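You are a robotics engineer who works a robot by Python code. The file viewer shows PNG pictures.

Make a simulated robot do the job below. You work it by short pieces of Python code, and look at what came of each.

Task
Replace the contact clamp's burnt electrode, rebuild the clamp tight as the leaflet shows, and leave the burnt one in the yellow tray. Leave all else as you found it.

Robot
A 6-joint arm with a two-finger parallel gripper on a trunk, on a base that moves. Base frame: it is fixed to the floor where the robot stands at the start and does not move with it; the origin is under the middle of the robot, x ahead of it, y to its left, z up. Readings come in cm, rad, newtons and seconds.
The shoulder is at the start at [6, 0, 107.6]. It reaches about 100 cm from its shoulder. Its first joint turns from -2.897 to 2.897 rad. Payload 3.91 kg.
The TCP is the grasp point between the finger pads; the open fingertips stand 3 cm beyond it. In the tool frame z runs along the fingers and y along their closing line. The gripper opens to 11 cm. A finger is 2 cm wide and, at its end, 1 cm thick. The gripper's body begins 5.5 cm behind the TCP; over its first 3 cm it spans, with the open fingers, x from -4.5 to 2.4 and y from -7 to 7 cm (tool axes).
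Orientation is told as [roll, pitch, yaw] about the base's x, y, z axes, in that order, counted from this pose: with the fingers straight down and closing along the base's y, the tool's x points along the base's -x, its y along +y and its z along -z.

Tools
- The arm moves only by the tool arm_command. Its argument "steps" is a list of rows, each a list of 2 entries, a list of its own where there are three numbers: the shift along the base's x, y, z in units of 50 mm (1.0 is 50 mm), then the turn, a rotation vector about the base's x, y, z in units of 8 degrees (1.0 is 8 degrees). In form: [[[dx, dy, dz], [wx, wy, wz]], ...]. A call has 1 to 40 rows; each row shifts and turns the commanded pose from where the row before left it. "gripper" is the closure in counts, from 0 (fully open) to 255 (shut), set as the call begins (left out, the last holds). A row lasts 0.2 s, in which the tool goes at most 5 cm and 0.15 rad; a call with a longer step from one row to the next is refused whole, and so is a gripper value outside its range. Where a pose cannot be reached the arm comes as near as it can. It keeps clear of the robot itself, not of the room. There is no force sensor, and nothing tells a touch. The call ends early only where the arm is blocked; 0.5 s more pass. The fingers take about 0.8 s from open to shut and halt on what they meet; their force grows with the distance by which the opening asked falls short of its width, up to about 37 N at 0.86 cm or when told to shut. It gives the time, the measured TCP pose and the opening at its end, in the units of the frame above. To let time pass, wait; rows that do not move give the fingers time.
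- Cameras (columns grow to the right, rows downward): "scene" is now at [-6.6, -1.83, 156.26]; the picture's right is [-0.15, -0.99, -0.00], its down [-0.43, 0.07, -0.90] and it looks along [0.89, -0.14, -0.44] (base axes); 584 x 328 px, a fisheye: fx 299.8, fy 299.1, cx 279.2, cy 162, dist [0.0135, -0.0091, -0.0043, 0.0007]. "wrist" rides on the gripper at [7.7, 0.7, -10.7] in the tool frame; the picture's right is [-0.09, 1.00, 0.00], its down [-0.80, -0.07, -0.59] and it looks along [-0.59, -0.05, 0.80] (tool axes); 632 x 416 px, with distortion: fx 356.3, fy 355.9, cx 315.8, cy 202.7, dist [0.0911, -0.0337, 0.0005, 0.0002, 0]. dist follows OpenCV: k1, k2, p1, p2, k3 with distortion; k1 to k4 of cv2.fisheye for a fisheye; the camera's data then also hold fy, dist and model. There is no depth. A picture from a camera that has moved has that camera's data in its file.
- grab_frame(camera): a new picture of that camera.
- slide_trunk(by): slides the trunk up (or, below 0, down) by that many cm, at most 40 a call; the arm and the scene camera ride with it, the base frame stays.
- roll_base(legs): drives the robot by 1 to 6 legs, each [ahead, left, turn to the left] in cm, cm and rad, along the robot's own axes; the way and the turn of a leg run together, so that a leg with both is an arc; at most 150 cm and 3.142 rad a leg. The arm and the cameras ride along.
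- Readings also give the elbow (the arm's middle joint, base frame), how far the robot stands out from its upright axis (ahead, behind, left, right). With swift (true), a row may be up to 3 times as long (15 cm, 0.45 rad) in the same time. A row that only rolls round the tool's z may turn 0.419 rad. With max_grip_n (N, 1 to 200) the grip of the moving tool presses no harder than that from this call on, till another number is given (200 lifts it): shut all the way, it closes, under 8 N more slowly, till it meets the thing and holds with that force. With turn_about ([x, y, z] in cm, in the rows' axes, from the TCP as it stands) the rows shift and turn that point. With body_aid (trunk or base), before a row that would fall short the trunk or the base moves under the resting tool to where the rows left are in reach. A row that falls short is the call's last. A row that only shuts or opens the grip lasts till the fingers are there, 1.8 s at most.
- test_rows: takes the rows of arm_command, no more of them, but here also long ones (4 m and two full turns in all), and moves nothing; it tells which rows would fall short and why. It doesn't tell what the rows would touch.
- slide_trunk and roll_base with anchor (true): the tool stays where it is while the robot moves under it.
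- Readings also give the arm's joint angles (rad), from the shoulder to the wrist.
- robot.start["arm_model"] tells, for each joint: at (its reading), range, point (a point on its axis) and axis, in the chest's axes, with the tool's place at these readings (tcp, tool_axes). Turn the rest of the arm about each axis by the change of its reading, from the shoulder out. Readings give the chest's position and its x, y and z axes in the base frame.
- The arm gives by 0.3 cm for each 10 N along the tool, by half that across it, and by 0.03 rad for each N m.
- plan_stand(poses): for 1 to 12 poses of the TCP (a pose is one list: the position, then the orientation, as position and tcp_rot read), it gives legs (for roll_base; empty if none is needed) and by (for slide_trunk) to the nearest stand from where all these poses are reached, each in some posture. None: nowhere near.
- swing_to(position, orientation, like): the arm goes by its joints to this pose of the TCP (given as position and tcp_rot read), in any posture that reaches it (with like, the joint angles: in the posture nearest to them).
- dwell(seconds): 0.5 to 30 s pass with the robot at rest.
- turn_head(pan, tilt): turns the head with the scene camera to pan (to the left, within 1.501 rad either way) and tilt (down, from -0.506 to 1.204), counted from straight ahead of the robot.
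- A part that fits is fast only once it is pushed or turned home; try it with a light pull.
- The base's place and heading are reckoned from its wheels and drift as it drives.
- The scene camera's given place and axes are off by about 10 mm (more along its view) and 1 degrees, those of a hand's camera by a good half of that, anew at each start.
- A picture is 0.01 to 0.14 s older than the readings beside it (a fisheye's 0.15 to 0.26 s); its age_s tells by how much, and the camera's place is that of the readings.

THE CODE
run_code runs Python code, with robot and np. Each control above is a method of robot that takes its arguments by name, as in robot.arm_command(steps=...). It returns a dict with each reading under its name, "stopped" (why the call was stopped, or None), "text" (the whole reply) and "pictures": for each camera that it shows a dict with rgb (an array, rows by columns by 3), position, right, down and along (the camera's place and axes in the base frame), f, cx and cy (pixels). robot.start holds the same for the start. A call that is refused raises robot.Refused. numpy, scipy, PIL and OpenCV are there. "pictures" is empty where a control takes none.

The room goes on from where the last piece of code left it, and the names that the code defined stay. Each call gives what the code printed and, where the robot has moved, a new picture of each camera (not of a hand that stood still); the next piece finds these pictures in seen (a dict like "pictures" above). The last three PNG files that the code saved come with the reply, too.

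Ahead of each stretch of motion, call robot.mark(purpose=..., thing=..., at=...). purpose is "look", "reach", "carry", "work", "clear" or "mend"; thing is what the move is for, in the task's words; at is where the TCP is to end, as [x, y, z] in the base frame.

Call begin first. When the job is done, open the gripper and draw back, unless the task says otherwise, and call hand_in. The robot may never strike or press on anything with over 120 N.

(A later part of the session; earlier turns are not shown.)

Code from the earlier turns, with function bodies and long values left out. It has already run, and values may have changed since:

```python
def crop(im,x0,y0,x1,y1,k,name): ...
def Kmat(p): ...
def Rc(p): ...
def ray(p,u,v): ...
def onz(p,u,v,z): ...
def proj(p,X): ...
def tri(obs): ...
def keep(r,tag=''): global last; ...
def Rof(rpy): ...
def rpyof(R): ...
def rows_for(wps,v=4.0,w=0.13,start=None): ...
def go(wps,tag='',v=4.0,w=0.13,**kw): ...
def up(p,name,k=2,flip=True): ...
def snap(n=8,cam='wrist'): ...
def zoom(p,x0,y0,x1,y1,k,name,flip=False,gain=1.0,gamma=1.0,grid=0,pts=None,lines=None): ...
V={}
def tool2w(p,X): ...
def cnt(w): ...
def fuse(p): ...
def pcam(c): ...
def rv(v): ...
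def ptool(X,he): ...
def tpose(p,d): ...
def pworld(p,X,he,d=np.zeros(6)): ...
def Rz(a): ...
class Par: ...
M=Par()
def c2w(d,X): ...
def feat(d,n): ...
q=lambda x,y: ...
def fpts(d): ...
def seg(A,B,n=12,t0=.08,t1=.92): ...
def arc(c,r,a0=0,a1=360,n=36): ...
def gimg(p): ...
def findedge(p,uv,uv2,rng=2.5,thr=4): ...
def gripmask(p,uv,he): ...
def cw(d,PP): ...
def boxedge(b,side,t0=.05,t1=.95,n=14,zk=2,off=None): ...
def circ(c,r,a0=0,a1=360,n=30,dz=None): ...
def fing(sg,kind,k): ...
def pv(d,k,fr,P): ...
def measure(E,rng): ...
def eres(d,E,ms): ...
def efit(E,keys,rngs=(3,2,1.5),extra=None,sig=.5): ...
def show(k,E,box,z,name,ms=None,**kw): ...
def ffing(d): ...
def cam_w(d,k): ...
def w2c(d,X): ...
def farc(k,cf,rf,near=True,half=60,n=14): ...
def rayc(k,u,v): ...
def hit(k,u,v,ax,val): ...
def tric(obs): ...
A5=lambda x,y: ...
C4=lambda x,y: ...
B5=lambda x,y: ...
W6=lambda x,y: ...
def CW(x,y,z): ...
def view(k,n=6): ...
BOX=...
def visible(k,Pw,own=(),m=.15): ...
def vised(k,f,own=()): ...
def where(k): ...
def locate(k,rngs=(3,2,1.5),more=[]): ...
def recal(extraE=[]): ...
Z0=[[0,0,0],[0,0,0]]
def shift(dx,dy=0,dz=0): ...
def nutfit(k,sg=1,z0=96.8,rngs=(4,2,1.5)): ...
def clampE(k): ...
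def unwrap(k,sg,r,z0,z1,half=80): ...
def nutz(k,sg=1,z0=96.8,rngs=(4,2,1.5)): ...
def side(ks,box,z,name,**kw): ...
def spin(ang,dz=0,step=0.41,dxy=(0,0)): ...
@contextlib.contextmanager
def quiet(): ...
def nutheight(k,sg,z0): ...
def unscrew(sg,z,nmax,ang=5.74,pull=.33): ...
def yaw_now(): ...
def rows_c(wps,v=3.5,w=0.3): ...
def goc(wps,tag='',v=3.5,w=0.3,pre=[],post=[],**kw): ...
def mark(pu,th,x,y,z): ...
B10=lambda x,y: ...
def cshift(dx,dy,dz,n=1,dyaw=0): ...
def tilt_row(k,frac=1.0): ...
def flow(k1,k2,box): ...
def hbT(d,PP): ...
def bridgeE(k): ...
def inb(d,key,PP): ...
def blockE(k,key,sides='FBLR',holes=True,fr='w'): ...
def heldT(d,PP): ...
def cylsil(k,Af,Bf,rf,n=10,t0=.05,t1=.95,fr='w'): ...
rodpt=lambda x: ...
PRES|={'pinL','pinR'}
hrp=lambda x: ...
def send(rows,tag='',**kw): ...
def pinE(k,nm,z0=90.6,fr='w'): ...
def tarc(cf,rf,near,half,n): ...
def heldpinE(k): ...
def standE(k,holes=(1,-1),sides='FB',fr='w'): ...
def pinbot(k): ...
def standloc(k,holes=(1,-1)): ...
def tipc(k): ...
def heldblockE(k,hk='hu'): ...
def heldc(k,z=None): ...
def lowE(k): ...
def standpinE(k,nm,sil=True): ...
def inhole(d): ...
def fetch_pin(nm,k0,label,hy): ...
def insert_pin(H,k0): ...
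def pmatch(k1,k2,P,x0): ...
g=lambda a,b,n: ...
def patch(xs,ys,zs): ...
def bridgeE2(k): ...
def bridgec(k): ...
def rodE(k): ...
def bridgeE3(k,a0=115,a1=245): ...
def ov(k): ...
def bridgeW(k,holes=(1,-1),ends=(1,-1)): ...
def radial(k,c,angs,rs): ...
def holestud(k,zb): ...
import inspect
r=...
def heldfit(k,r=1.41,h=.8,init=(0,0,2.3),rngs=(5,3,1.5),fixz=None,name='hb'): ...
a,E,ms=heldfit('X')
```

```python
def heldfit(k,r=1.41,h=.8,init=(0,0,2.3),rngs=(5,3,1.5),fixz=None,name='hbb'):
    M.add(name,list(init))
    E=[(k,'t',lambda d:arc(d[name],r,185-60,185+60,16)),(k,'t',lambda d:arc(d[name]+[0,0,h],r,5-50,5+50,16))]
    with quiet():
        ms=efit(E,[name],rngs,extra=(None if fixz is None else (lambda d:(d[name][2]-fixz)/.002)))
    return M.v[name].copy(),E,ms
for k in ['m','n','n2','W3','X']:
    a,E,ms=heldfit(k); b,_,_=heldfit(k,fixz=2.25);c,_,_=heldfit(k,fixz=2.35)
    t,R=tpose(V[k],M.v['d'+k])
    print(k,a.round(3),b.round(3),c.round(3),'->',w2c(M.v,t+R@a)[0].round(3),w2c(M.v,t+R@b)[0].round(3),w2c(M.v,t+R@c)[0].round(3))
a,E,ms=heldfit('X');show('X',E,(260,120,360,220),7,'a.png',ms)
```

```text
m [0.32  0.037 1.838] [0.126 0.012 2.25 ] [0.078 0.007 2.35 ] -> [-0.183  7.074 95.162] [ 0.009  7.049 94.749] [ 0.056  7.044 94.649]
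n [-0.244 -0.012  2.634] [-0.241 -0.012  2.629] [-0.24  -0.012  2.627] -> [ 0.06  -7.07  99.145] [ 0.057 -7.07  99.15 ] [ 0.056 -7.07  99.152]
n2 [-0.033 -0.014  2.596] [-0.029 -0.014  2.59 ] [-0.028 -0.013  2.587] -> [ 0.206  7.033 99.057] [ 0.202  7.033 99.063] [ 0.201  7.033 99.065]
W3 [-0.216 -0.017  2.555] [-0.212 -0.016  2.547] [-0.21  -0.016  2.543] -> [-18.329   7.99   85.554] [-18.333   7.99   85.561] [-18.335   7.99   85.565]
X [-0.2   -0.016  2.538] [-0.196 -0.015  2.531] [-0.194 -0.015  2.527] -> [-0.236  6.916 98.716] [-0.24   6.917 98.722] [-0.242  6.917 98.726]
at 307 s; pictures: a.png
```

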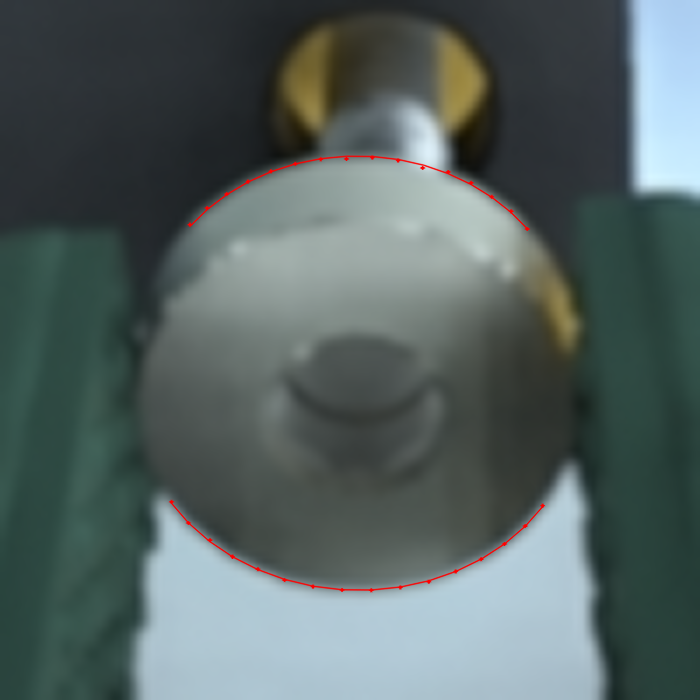

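```python
BOX['heldb']=([-2,4,94],[2,10,99])
def loc2(k,show_=False):
    view(k)
    with quiet():
        E,ms=locate(k)
    t,R=where(k);return E,ms
def heldc(k,off):
    t,R=tpose(V[k],M.v['d'+k]);return w2c(M.v,t+R@np.array(off))[0]
r=send(cshift(.36,.06,-.5,1),'align')
E,ms=loc2('X2');print('bush bottom',heldc('X2',[-.04,0,3.8]))
show('X2',E,(200,60,420,260),4,'a.png',ms)
```

```text
align t 307.5 pos [74.89, -0.84, 100.79] rot [-0.007, 0.004, 0.221] open 2.72 stop None q [-0.223, 0.644, 0.0, 1.501, -0.005, 1.0, 0.229]
   err [-0.283  0.123 -0.16 ] [-0.008, 0.002, -0.009]
X2 TCP in clamp [ -0.004   6.989 100.738] tip [-0.011  6.976 97.738] rpy [-0.0043, 0.0023, -0.0076] true-cmd [-0.291  0.12  -0.212]
bush bottom [ 0.027  6.972 96.938]
at 308 s; pictures: scene, wrist, a.png
```

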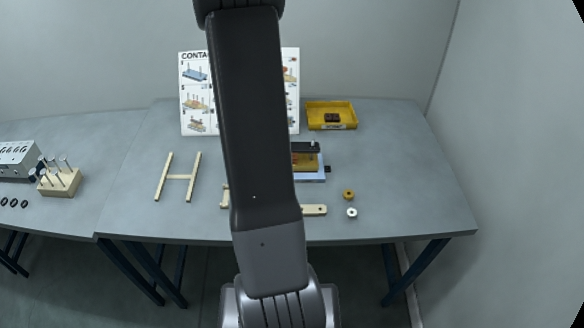

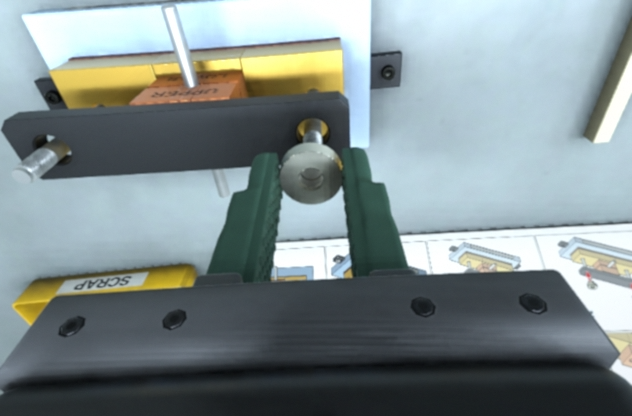

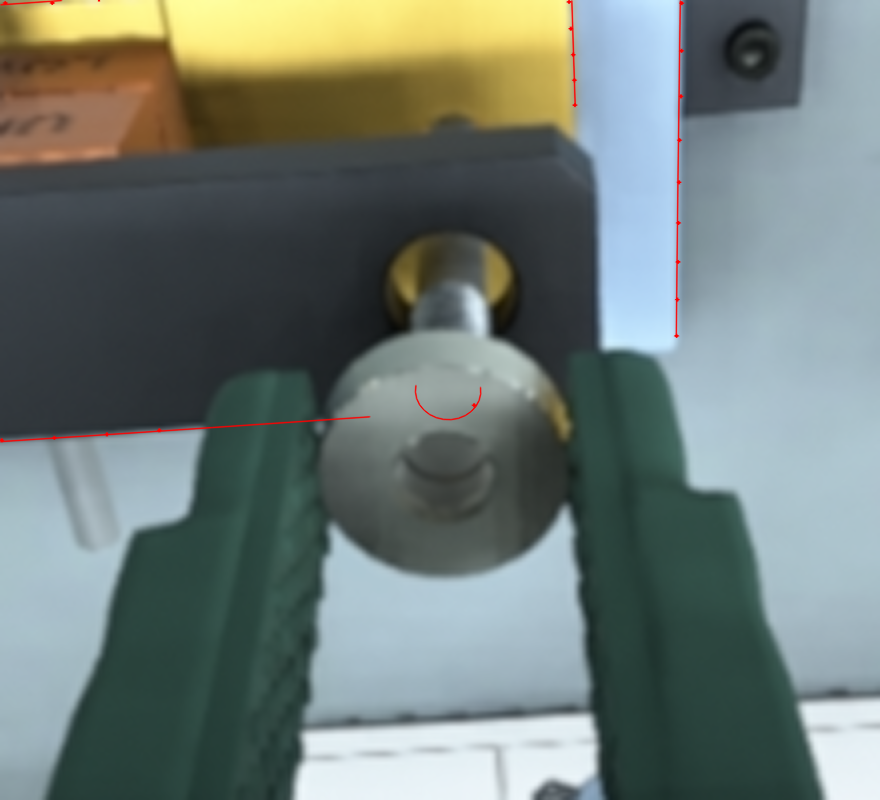

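```python
r=send(cshift(-.02,.02,-.95,2),'enter')
E,ms=loc2('X3');print('bush bottom',heldc('X3',[-.04,0,3.8]),heldfit('X3')[0])
side(['X2','X3'],(255,110,370,225),5,'b.png')
```

```text
enter t 308.2 pos [74.97, -0.74, 99.87] rot [-0.009, 0.007, 0.221] open 2.72 stop None q [-0.227, 0.658, 0.0, 1.506, -0.009, 0.983, 0.234]
   err [-0.179  0.208 -0.13 ] [-0.01, 0.005, -0.009]
X3 TCP in clamp [ 0.008  7.079 99.872] tip [-0.01   7.058 96.872] rpy [-0.007, 0.006, -0.0063] true-cmd [-0.276  0.196 -0.128]
bush bottom [ 0.025  7.052 96.072] [-0.204 -0.016  2.544]
at 308 s; pictures: scene, wrist, b.png
```

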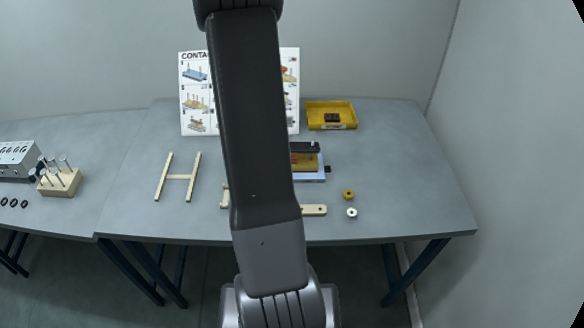

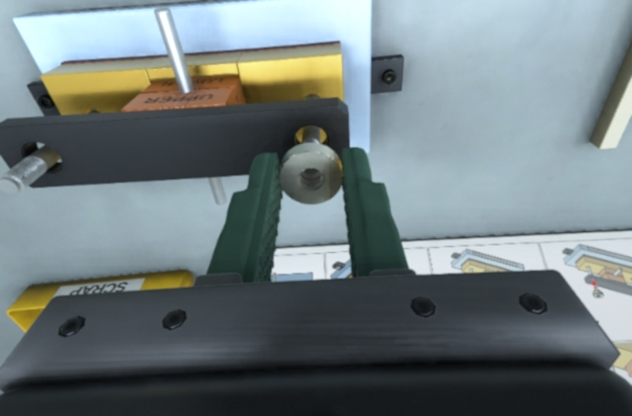

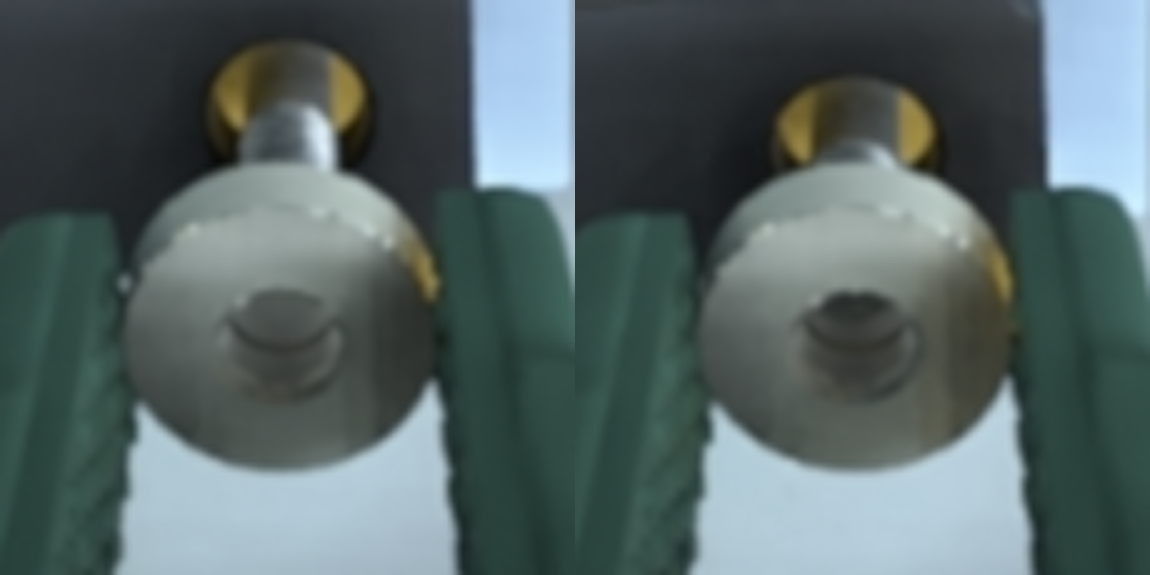

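```python
r=send(cshift(-.03,-.04,-2.55,4),'slide')
PRES.add('bushL')
E,ms=loc2('X4');print('bush bottom',heldc('X4',[-.04,0,3.8]),heldfit('X4')[0])
side(['X3','X4','m'],(255,110,370,225),4,'b.png')
```

```text
slide t 309.3 pos [74.89, -0.77, 97.29] rot [-0.009, 0.005, 0.223] open 2.72 stop None q [-0.227, 0.696, 0.0, 1.525, -0.01, 0.923, 0.237]
   err [-0.239  0.224 -0.16 ] [-0.01, 0.003, -0.007]
X4 TCP in clamp [-0.012  7.082 97.435] tip [-0.026  7.053 94.435] rpy [-0.0098, 0.0048, -0.0065] true-cmd [-0.276  0.24  -0.015]
bush bottom [ 0.01   7.045 93.635] [-0.161 -0.017  2.456]
at 309 s; pictures: scene, wrist, b.png
```

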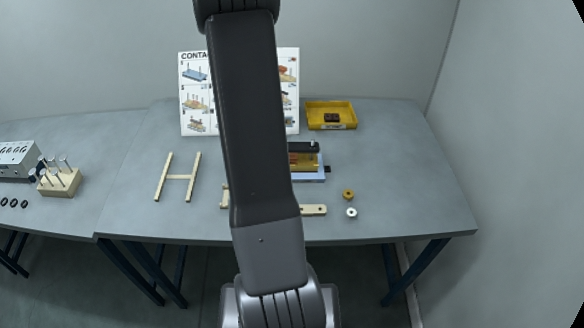

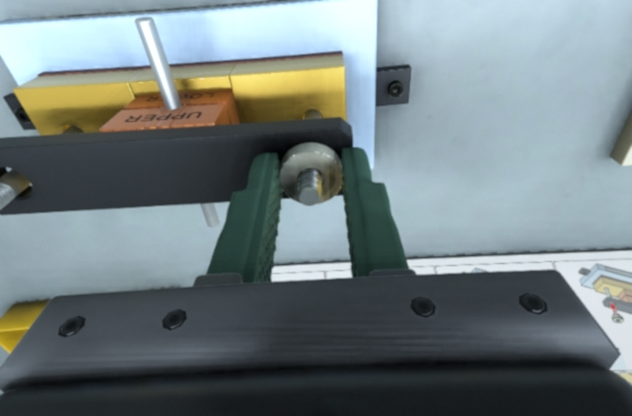

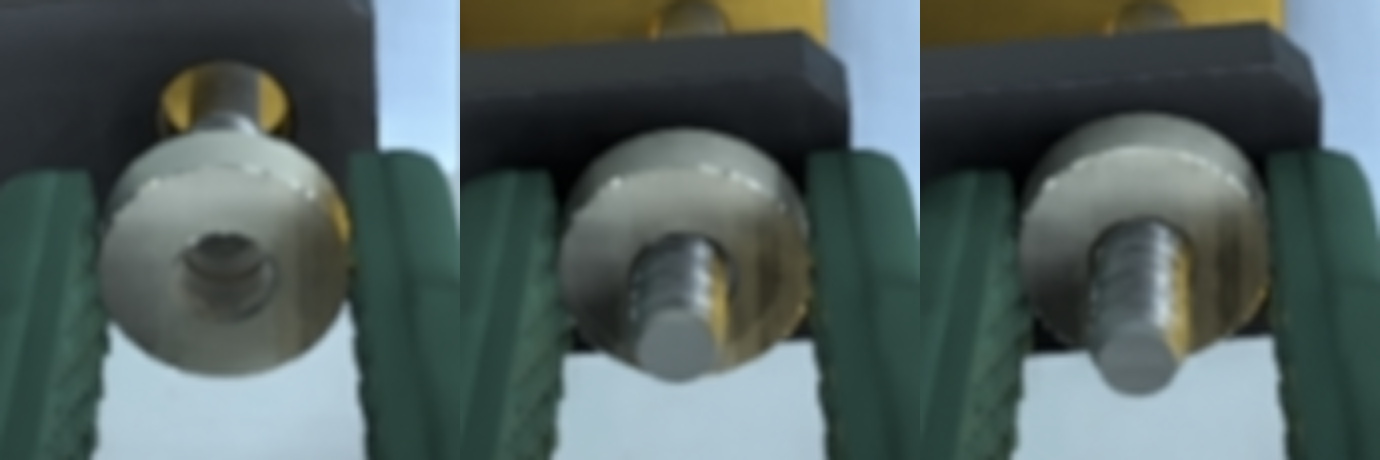

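```python
r=send(cshift(0,-.03,-.55,1),'seat')
E,ms=loc2('X5');print('bush bottom',heldc('X5',[-.04,0,3.8]),heldfit('X5')[0])
side(['X4','X5','m'],(255,110,370,225),4,'b.png')
```

```text
seat t 310.1 pos [75.02, -0.72, 97.11] rot [-0.005, 0.003, 0.221] open 2.72 stop None q [-0.225, 0.703, 0.0, 1.529, -0.007, 0.913, 0.23]
   err [-0.115  0.303  0.21 ] [-0.006, 0.002, -0.009]
X5 TCP in clamp [-0.017  7.068 97.057] tip [-0.022  7.051 94.057] rpy [-0.0055, 0.0018, -0.0065] true-cmd [-0.284  0.254  0.157]
bush bottom [ 0.016  7.046 93.257] [-0.18  -0.013  2.485]
at 310 s; pictures: scene, wrist, b.png
```

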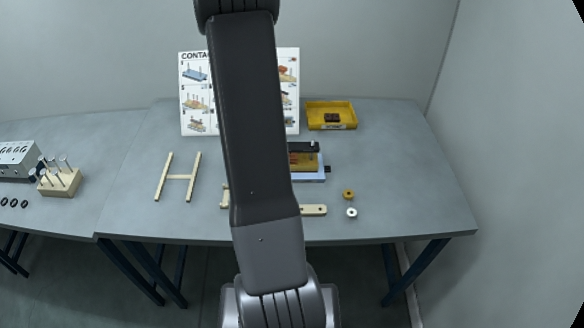

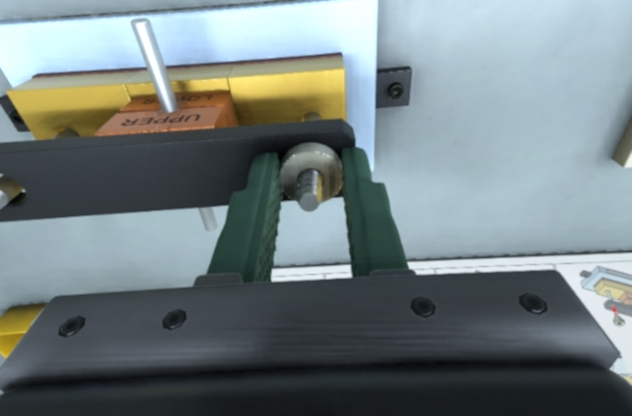

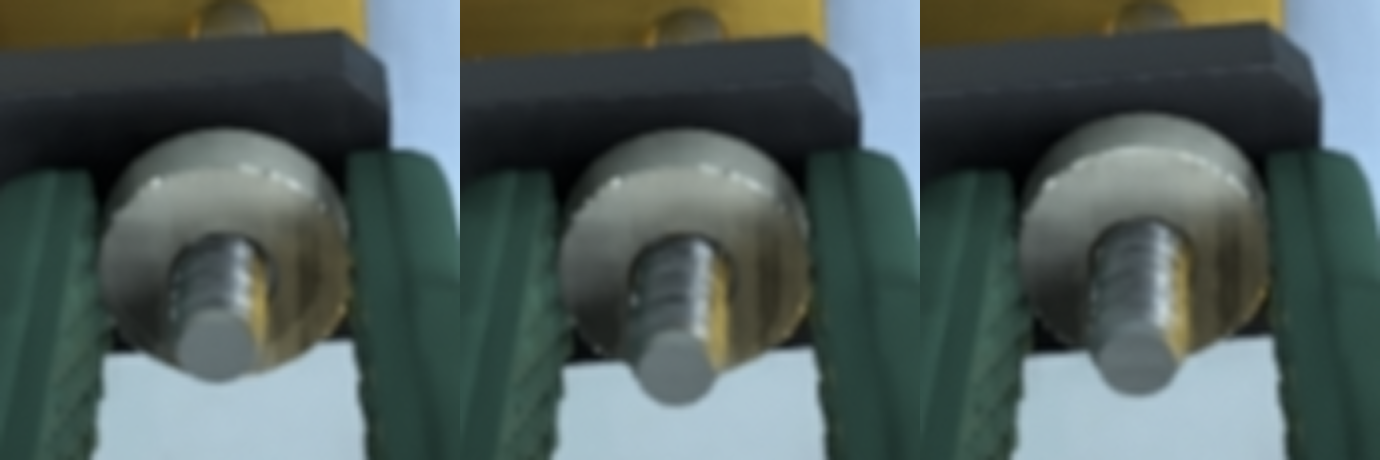

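```python
mark('clear','left bushing',0,7,100.3)
r=send(cshift(0,0,.25,1)+[Z0],'release',gripper=cnt(4.2))
r=send(cshift(0.03,-0.05,3.2,2),'up')
PRES.add('bushL')
E,ms=loc2('X6')
side(['X6'],(0,60,420,260),3,'b.png')
```

```text
release t 311.0 pos [74.81, -0.48, 96.99] rot [-0.002, 0.003, 0.223] open 4.21 stop None q [-0.227, 0.703, 0.0, 1.527, -0.002, 0.915, 0.227]
   err [-0.325  0.543 -0.16 ] [-0.003, 0.002, -0.007]
up t 311.8 pos [74.92, -0.66, 100.41] rot [0.0, 0.003, 0.223] open 4.21 stop None q [-0.225, 0.649, 0.0, 1.503, 0.0, 0.991, 0.225]
   err [-0.256  0.405  0.06 ] [-0.001, 0.003, -0.007]
X6 TCP in clamp [ -0.002   7.182 100.39 ] tip [-0.011  7.182 97.39 ] rpy [0.0, 0.0031, -0.0054] true-cmd [-0.336  0.411  0.04 ]
at 312 s; pictures: scene, wrist, b.png
```

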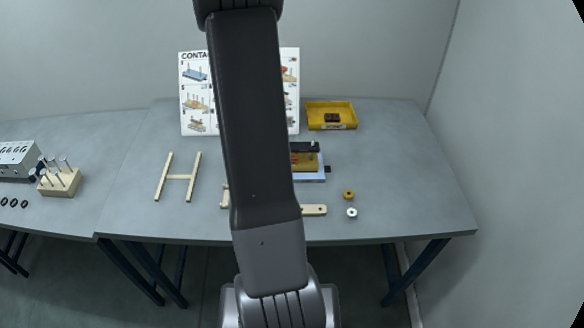

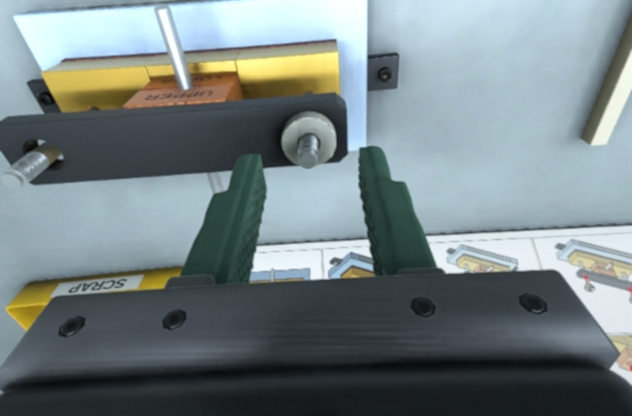

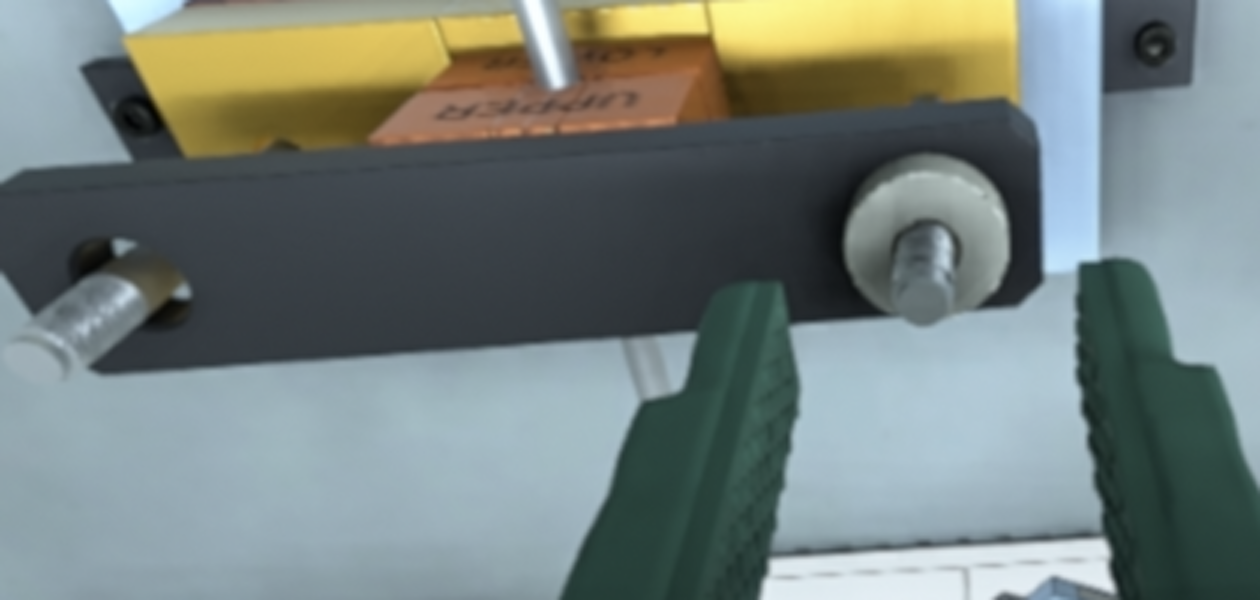

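```python
def bushz(k,sg,z0=94.75):
    M.add('bz',z0)
    E=[(k,'w',farc(k,lambda d:np.array([0,sg*7,d['bz']-.8]),lambda d:1.41,True,60,16)),(k,'w',farc(k,lambda d:np.array([0,sg*7,d['bz']]),lambda d:1.41,True,50,16))]
    ms=efit(E,['bz'],(3,2,1.5));return E,ms
E,ms=bushz('X6',1);show('X6',E,(260,90,360,190),6,'a.png',ms)
E,ms=bushz('m',1)
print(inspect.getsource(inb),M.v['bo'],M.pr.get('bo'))
Eb=bridgeW('X6',holes=(-1,),ends=(1,));ms=efit(Eb,['bo'],(3,2,1.5));show('X6',Eb,(0,80,380,200),3,'b.png',ms)
```

```text
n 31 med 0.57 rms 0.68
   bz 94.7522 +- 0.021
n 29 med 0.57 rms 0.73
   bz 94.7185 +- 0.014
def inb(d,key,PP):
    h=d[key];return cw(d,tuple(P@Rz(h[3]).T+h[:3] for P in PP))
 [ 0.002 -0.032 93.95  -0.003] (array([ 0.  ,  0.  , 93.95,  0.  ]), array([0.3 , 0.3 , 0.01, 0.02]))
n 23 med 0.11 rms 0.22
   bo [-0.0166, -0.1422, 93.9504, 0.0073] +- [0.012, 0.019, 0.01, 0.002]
at 312 s; pictures: a.png, b.png
```

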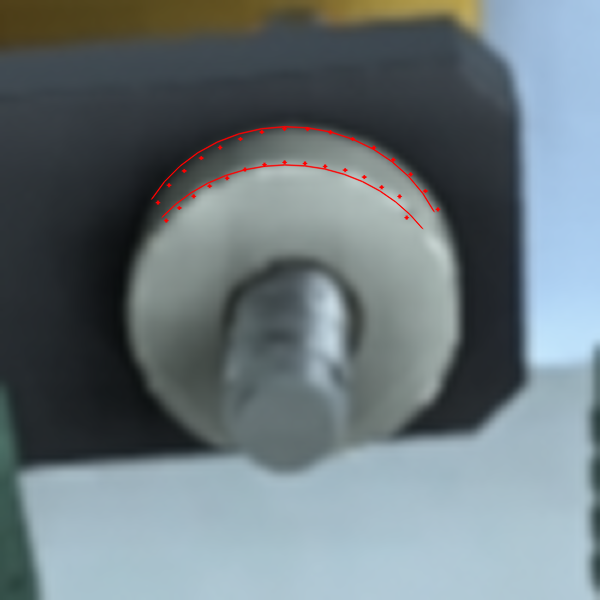

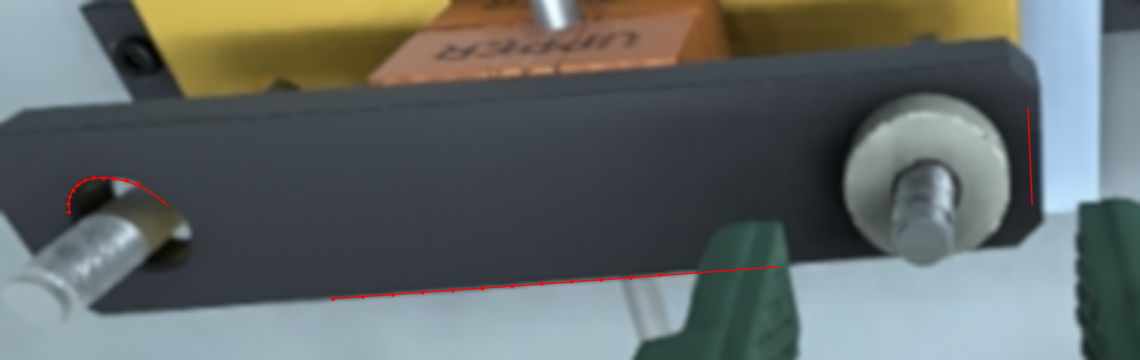

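```python
for k in ['X','X2','X3','X6']:
    M.v['bo']=np.array([0,-0.1,93.95,0.])
    Eb=bridgeW(k,holes=(-1,),ends=())
    with quiet(): ms=efit(Eb,['bo'],(3,2,1.5))
    print(k,M.v['bo'].round(3))
side(['X2','X6'],(0,80,200,200),4,'b.png')
```

```text
X [-0.019 -0.071 93.95  -0.003]
X2 [-0.018 -0.107 93.95  -0.004]
X3 [-0.015 -0.075 93.95  -0.002]
X6 [-0.017 -0.142 93.95   0.007]
at 312 s; pictures: b.png
```

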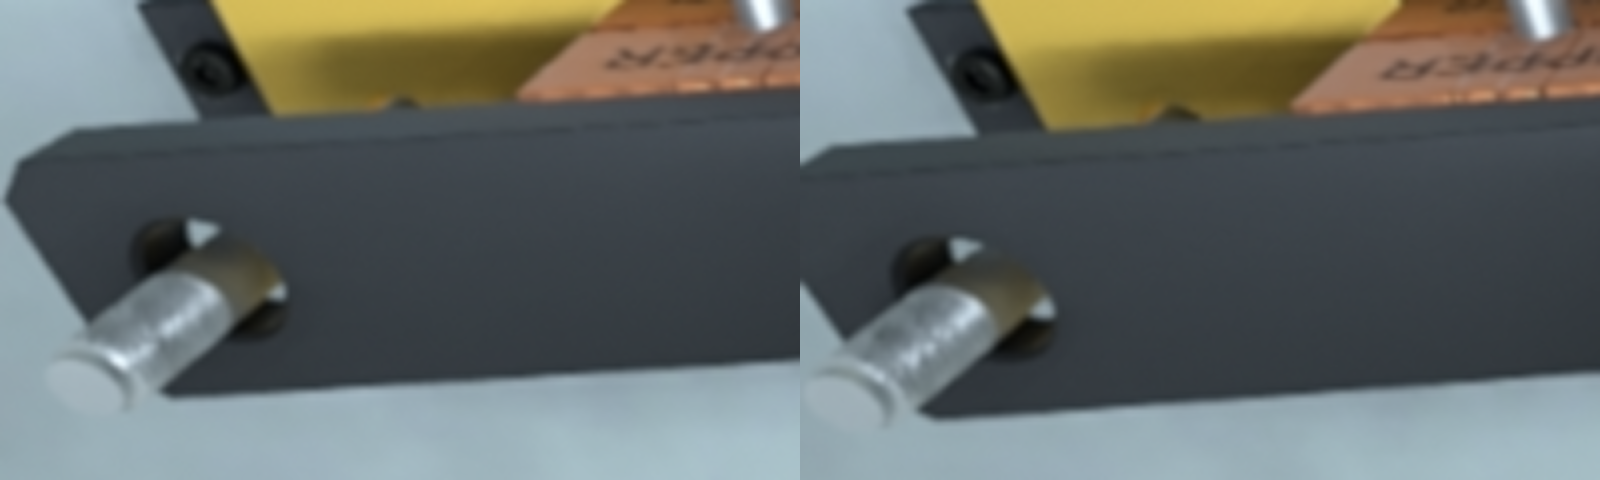

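```python
mark('reach','right bushing',-17.47,-16.98,88.1)
r=goc([(-6,1,100.3,0),(-15,-13.5,95,0),(-17.45,-16.98,91.2,0,2.5)],'to bushR',w=.148)
view('Y');where('Y')
M.add('bR',[-17.47,-16.98,85.7])
zoom(V['Y'],230,90,400,240,5,'a.png',grid=10)
```

```text
to bushR t 314.7 pos [63.34, -28.41, 91.09] rot [0.001, 0.001, 0.224] open 4.21 stop None q [0.374, 0.656, 0.0, 1.925, 0.0, 0.56, -0.374]
   err [-0.062 -0.006 -0.26 ] [0.001, 0.001, -0.006]
   in clamp frame [-17.52  -17.227  91.09 ]
Y TCP in clamp [-17.515 -17.168  91.053] tip [-17.519 -17.166  88.053] rpy [0.0007, 0.0012, -0.0053] true-cmd [-0.071  0.052 -0.297]
at 315 s; pictures: scene, wrist, a.png
```

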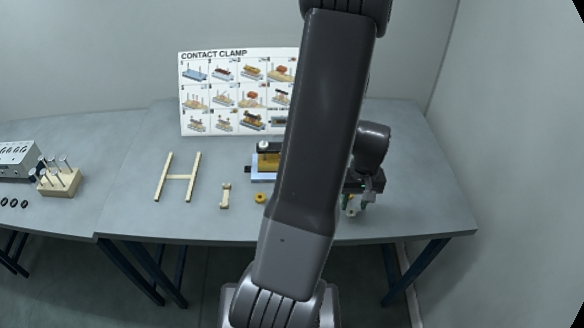

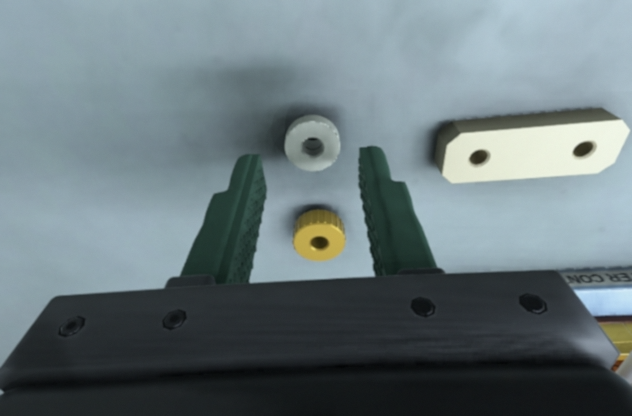

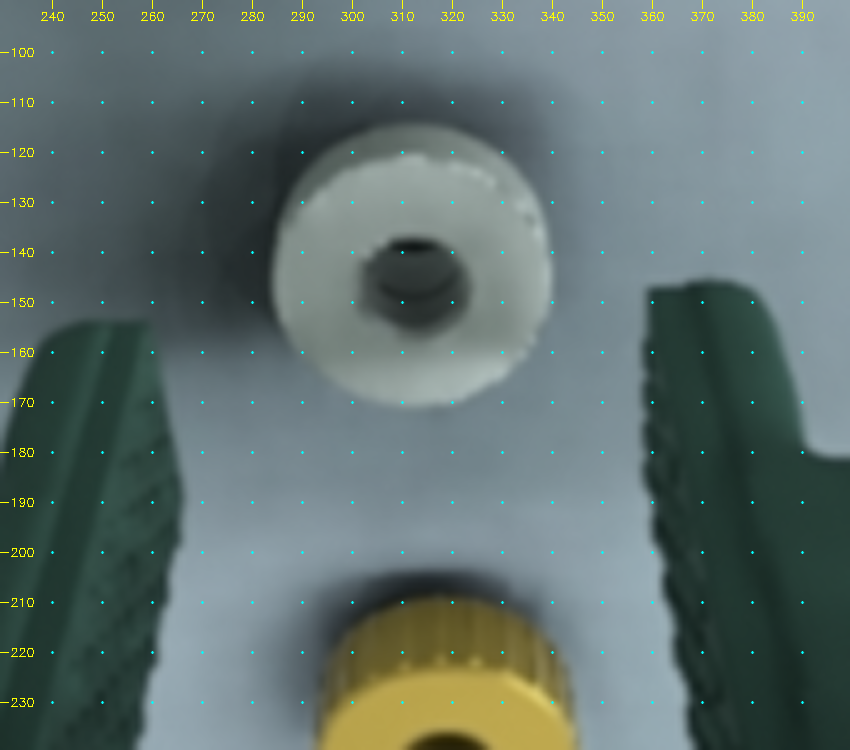

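```python
def benchbush(k,init,name='bR'):
    M.add(name,init)
    E=[(k,'w',lambda d:cw(d,arc(d[name],1.4,-100,100,24))),(k,'w',lambda d:cw(d,arc(d[name]-[0,0,.8],1.4,130,230,16)))]
    ms=efit(E,[name],(5,3,1.5));return E,ms
p0=hit('Y',312.3,146,2,85.7);print(p0)
E,ms=benchbush('Y',p0);show('Y',E,(270,100,360,190),6,'a.png',ms)
b=M.v['bR'].copy();t=tipc('Y')
d=np.array([b[0]-.07-t[0],b[1]-t[1],b[2]+.14+2.33-(t[2]+3)]);print(d)
if np.abs(d[:2]).max()<.5 and -3.6<d[2]<-2.6:
    r=send(cshift(d[0],d[1],d[2]-.08,3),'bushR in')
    view('Y2');where('Y2');print(heldfit('Y2')[0])
    side(['W2','Y2'],(255,110,370,225),5,'b.png')
```

```text
[-17.471 -17.109  85.7  ]
n 39 med 0.14 rms 0.22
   bR [-17.4331, -17.1246, 85.745] +- [0.026, 0.008, 0.053]
[ 0.016  0.042 -2.838]
bushR in t 315.6 pos [63.33, -28.14, 88.13] rot [0.0, 0.002, 0.224] open 4.21 stop None q [0.368, 0.73, 0.0, 1.934, -0.003, 0.482, -0.367]
   err [-0.078  0.22  -0.302] [-0.0, 0.002, -0.006]
Y2 TCP in clamp [-17.477 -16.943  88.141] tip [-17.486 -16.942  85.141] rpy [0.0003, 0.003, -0.006] true-cmd [-0.091  0.236 -0.29 ]
[-0.154 -0.108  2.6  ]
at 316 s; pictures: scene, wrist, a.png, b.png
```

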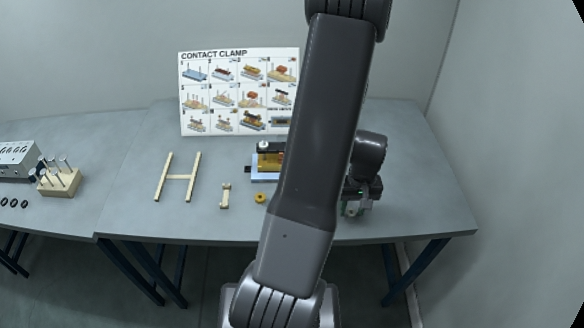

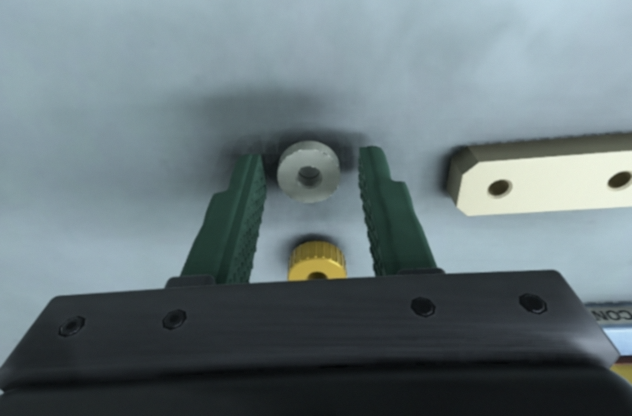

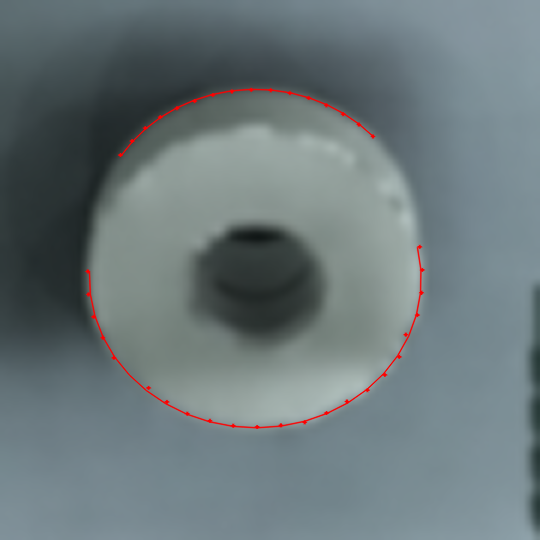

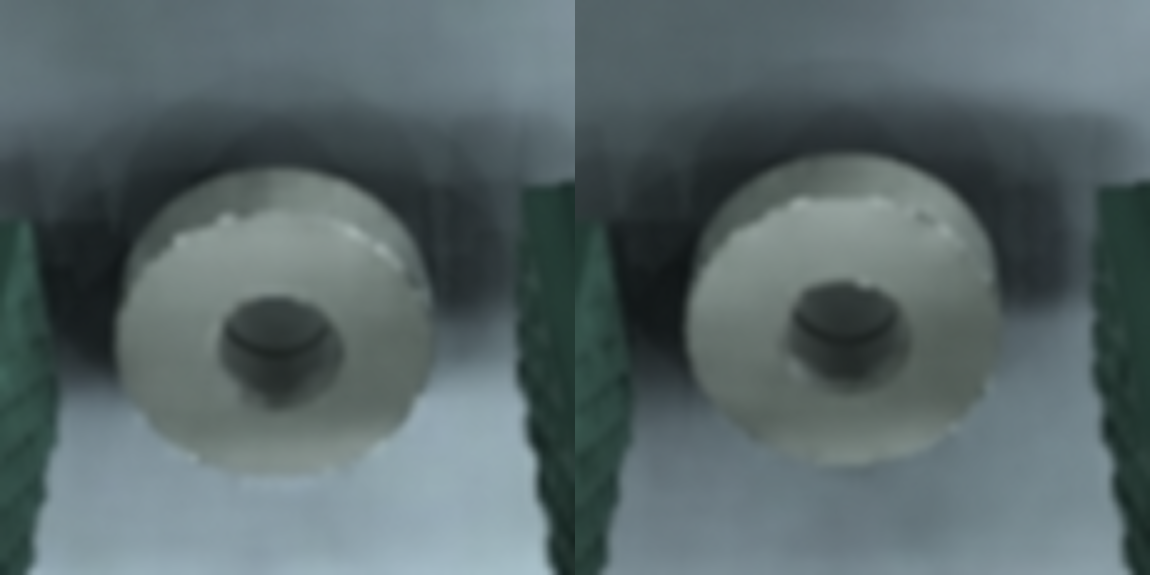

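```python
r=send([Z0],'grip',gripper=255,max_grip_n=20)
view('Y3',4);print(heldfit('Y3')[0])
if 2.55<r['opening']<2.9:
    mark('carry','right bushing',0,-7,97.05)
    r=goc([(-17.4,-16.9,91,0,3.0),(-13,-13.5,97,0),(-4.5,-8.8,101.8,0),(0.1,-7,101.25,0,2.5)],'over studR',w=.148)
    E,ms=loc2('Z');show('Z',E,(200,60,632,300),2,'a.png',ms)
    print(heldfit('Z')[0])
    side(['Y3','Z','X'],(255,125,370,225),4,'b.png')
```

```text
grip t 317.4 pos [63.13, -28.03, 88.25] rot [0.003, -0.001, 0.224] open 2.71 stop None q [0.372, 0.73, 0.0, 1.936, 0.005, 0.478, -0.377]
   err [-0.278  0.33  -0.182] [0.003, -0.0, -0.006]
[-0.265 -0.017  2.662]
over studR t 319.8 pos [78.28, -14.42, 101.42] rot [0.001, -0.001, 0.224] open 2.71 stop None q [0.061, 0.651, 0.0, 1.466, 0.002, 1.025, -0.061]
   err [0.061 0.27  0.02 ] [0.001, -0.001, -0.006]
   in clamp frame [  0.213  -7.006 101.42 ]
Z TCP in clamp [  0.164  -7.08  101.297] tip [ 0.162 -7.076 98.297] rpy [0.0013, 0.0007, -0.0079] true-cmd [ 0.03   0.187 -0.103]
[-0.26  -0.015  2.671]
at 320 s; pictures: scene, wrist, a.png, b.png
```

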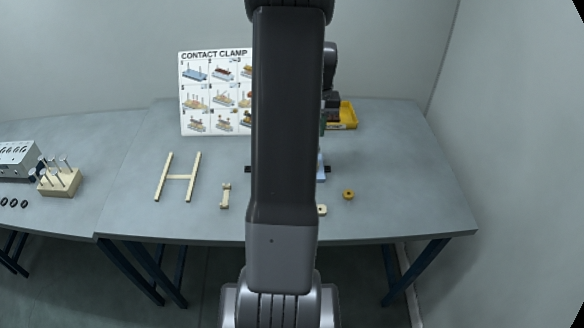

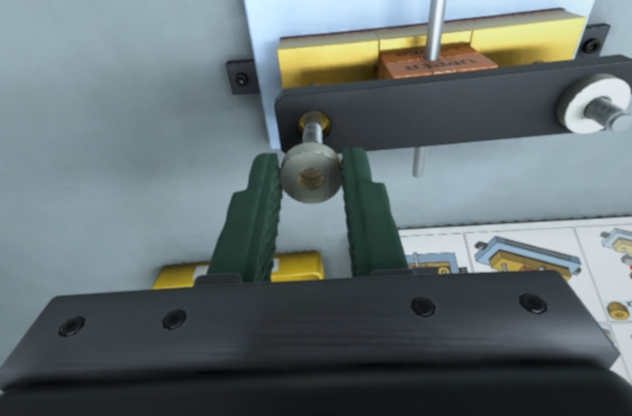

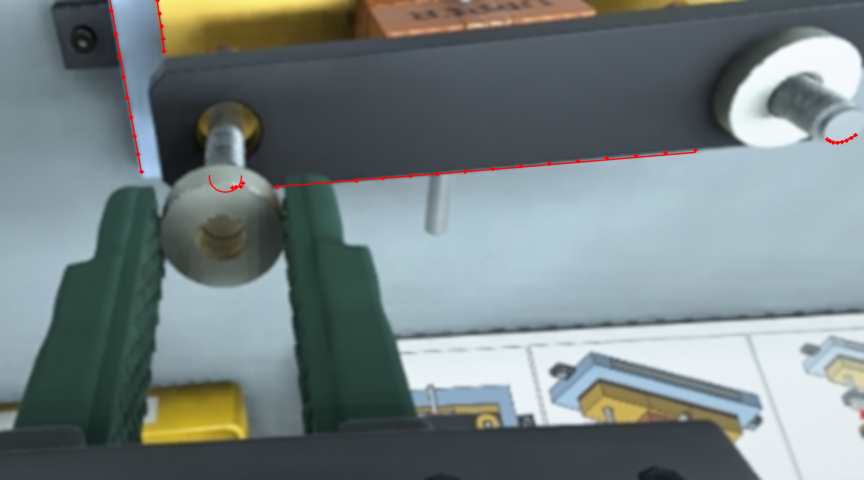

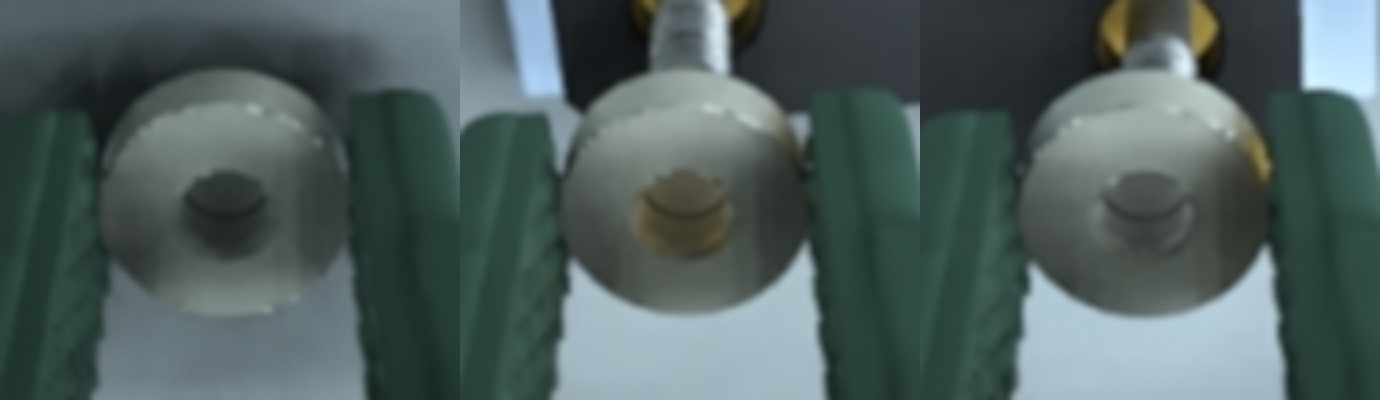

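```python
M.v['bo']=np.array([0,0,93.95,0.])
Eb=bridgeW('Z',holes=(-1,),ends=());ms=efit(Eb,['bo'],(3,2,1.5))
r=send(cshift(-.22,.05,-.4,1),'align')
E,ms=loc2('Z2');print('bush bottom',heldc('Z2',[-.09,0,3.92]))
side(['Z2'],(230,70,400,225),5,'b.png')
```

```text
n 29 med 0.13 rms 0.28
   bo [-0.011, 0.06, 93.9493, 0.0116] +- [0.009, 0.015, 0.01, 0.002]
align t 320.3 pos [78.0, -14.39, 100.92] rot [0.001, -0.001, 0.224] open 2.71 stop None q [0.061, 0.649, 0.0, 1.48, 0.002, 1.011, -0.061]
   err [ 0.007  0.301 -0.08 ] [0.001, -0.001, -0.006]
Z2 TCP in clamp [ -0.128  -7.021 100.859] tip [-0.134 -7.018 97.859] rpy [0.001, 0.0021, -0.008] true-cmd [-0.041  0.179 -0.141]
bush bottom [-0.046 -7.018 96.939]
at 320 s; pictures: scene, wrist, b.png
```

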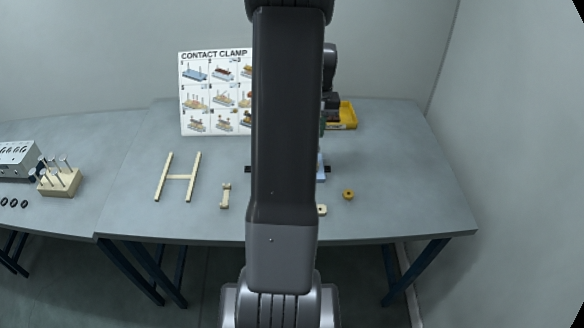

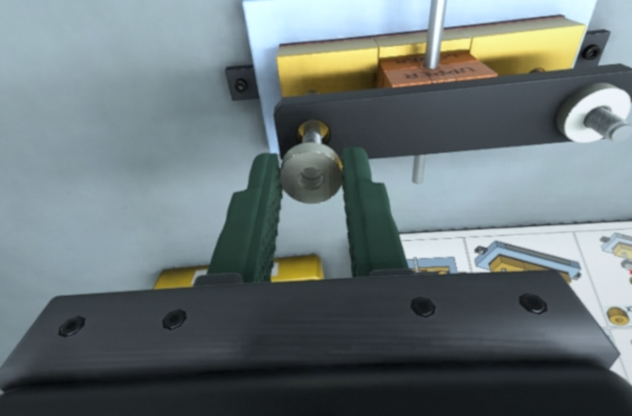

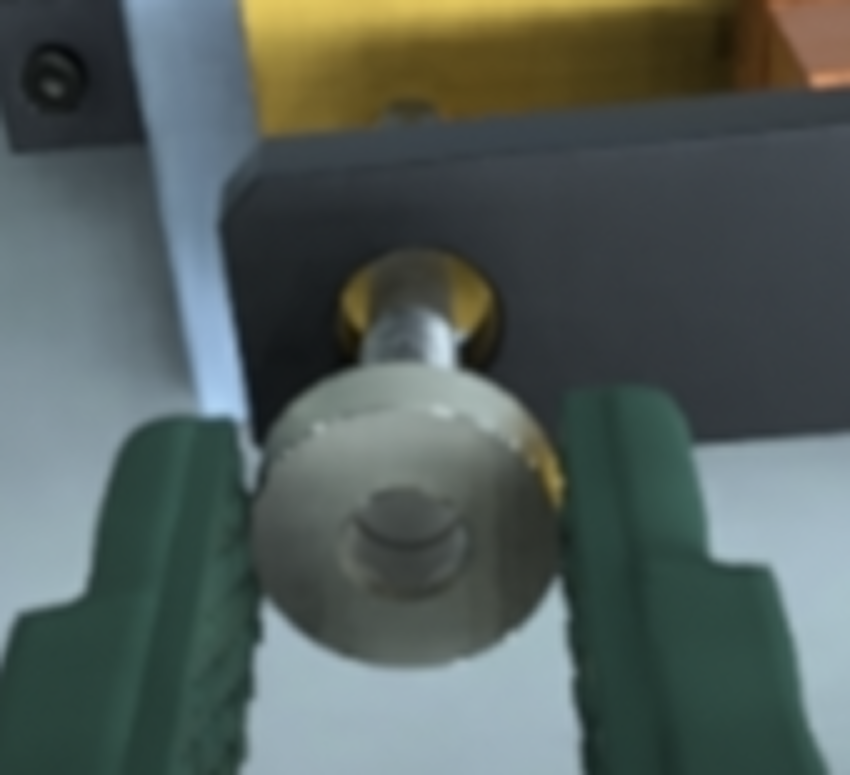

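```python
r=send(cshift(.05,.02,-.95,2),'enter')
E,ms=loc2('Z3');print('bush bottom',heldc('Z3',[-.09,0,3.92]),heldfit('Z3')[0])
side(['Z2','Z3'],(255,110,370,225),5,'b.png')
```

```text
enter t 320.9 pos [77.86, -14.41, 100.14] rot [0.0, -0.003, 0.223] open 2.71 stop None q [0.059, 0.66, 0.0, 1.492, 0.0, 0.984, -0.058]
   err [-0.177  0.25   0.09 ] [0.001, -0.003, -0.007]
Z3 TCP in clamp [ -0.2    -6.974 100.11 ] tip [-0.195 -6.978 97.11 ] rpy [-0.0013, -0.0017, -0.0081] true-cmd [-0.167  0.178  0.06 ]
bush bottom [-0.104 -6.979 96.19 ] [-0.198 -0.011  2.539]
at 321 s; pictures: scene, wrist, b.png
```

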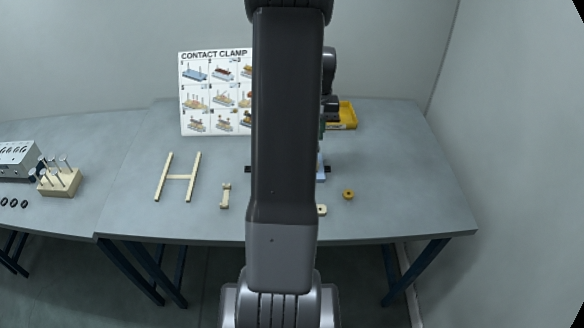

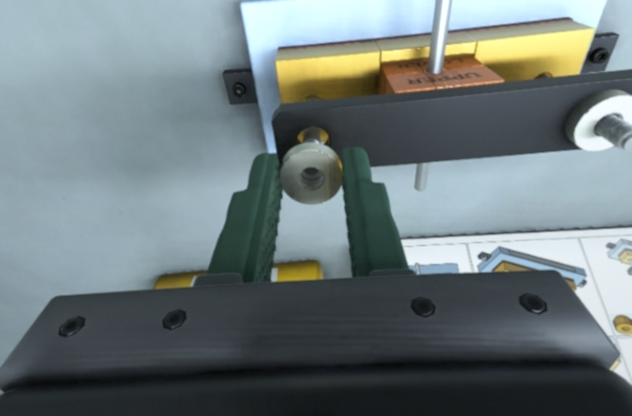

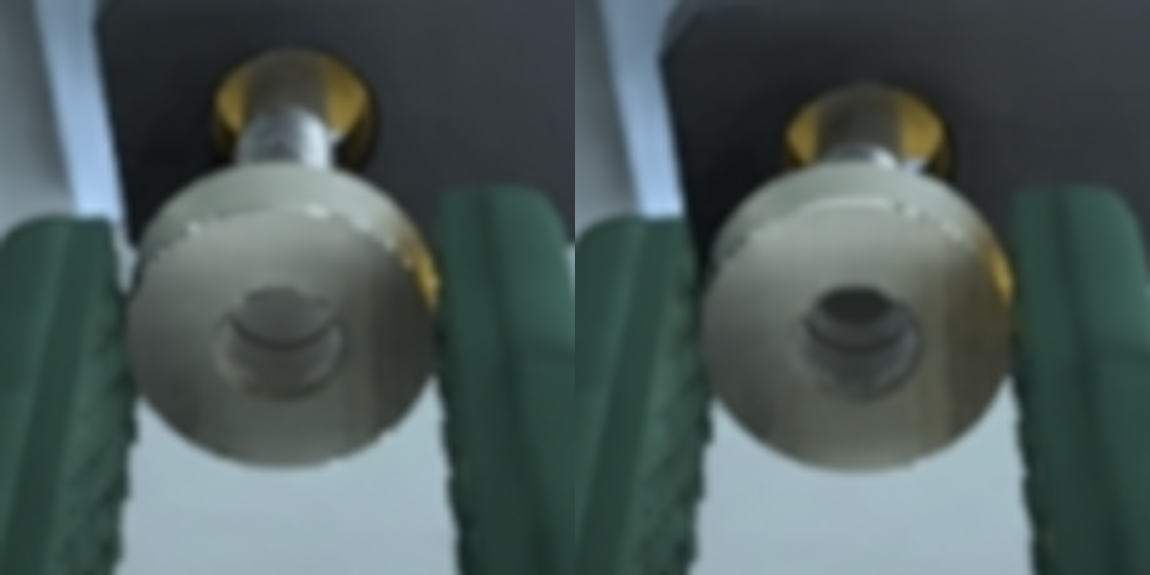

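```python
r=send(cshift(.17,0,0,1)+cshift(0,0,-.8,2),'slide')
E,ms=loc2('Z4');print('bush bottom',heldc('Z4',[-.09,0,3.92]),heldfit('Z4')[0])
side(['Z3','Z4'],(255,110,370,225),5,'b.png')
```

```text
slide t 321.8 pos [77.88, -14.45, 99.32] rot [0.002, 0.002, 0.224] open 2.71 stop None q [0.061, 0.675, 0.0, 1.492, 0.002, 0.972, -0.061]
   err [-0.323  0.172  0.07 ] [0.001, 0.002, -0.006]
Z4 TCP in clamp [-0.163 -7.024 99.335] tip [-0.166 -7.014 96.335] rpy [0.0033, 0.0011, -0.0084] true-cmd [-0.285  0.099  0.085]
bush bottom [-0.077 -7.012 95.414] [-0.192 -0.011  2.531]
at 322 s; pictures: scene, wrist, b.png
```

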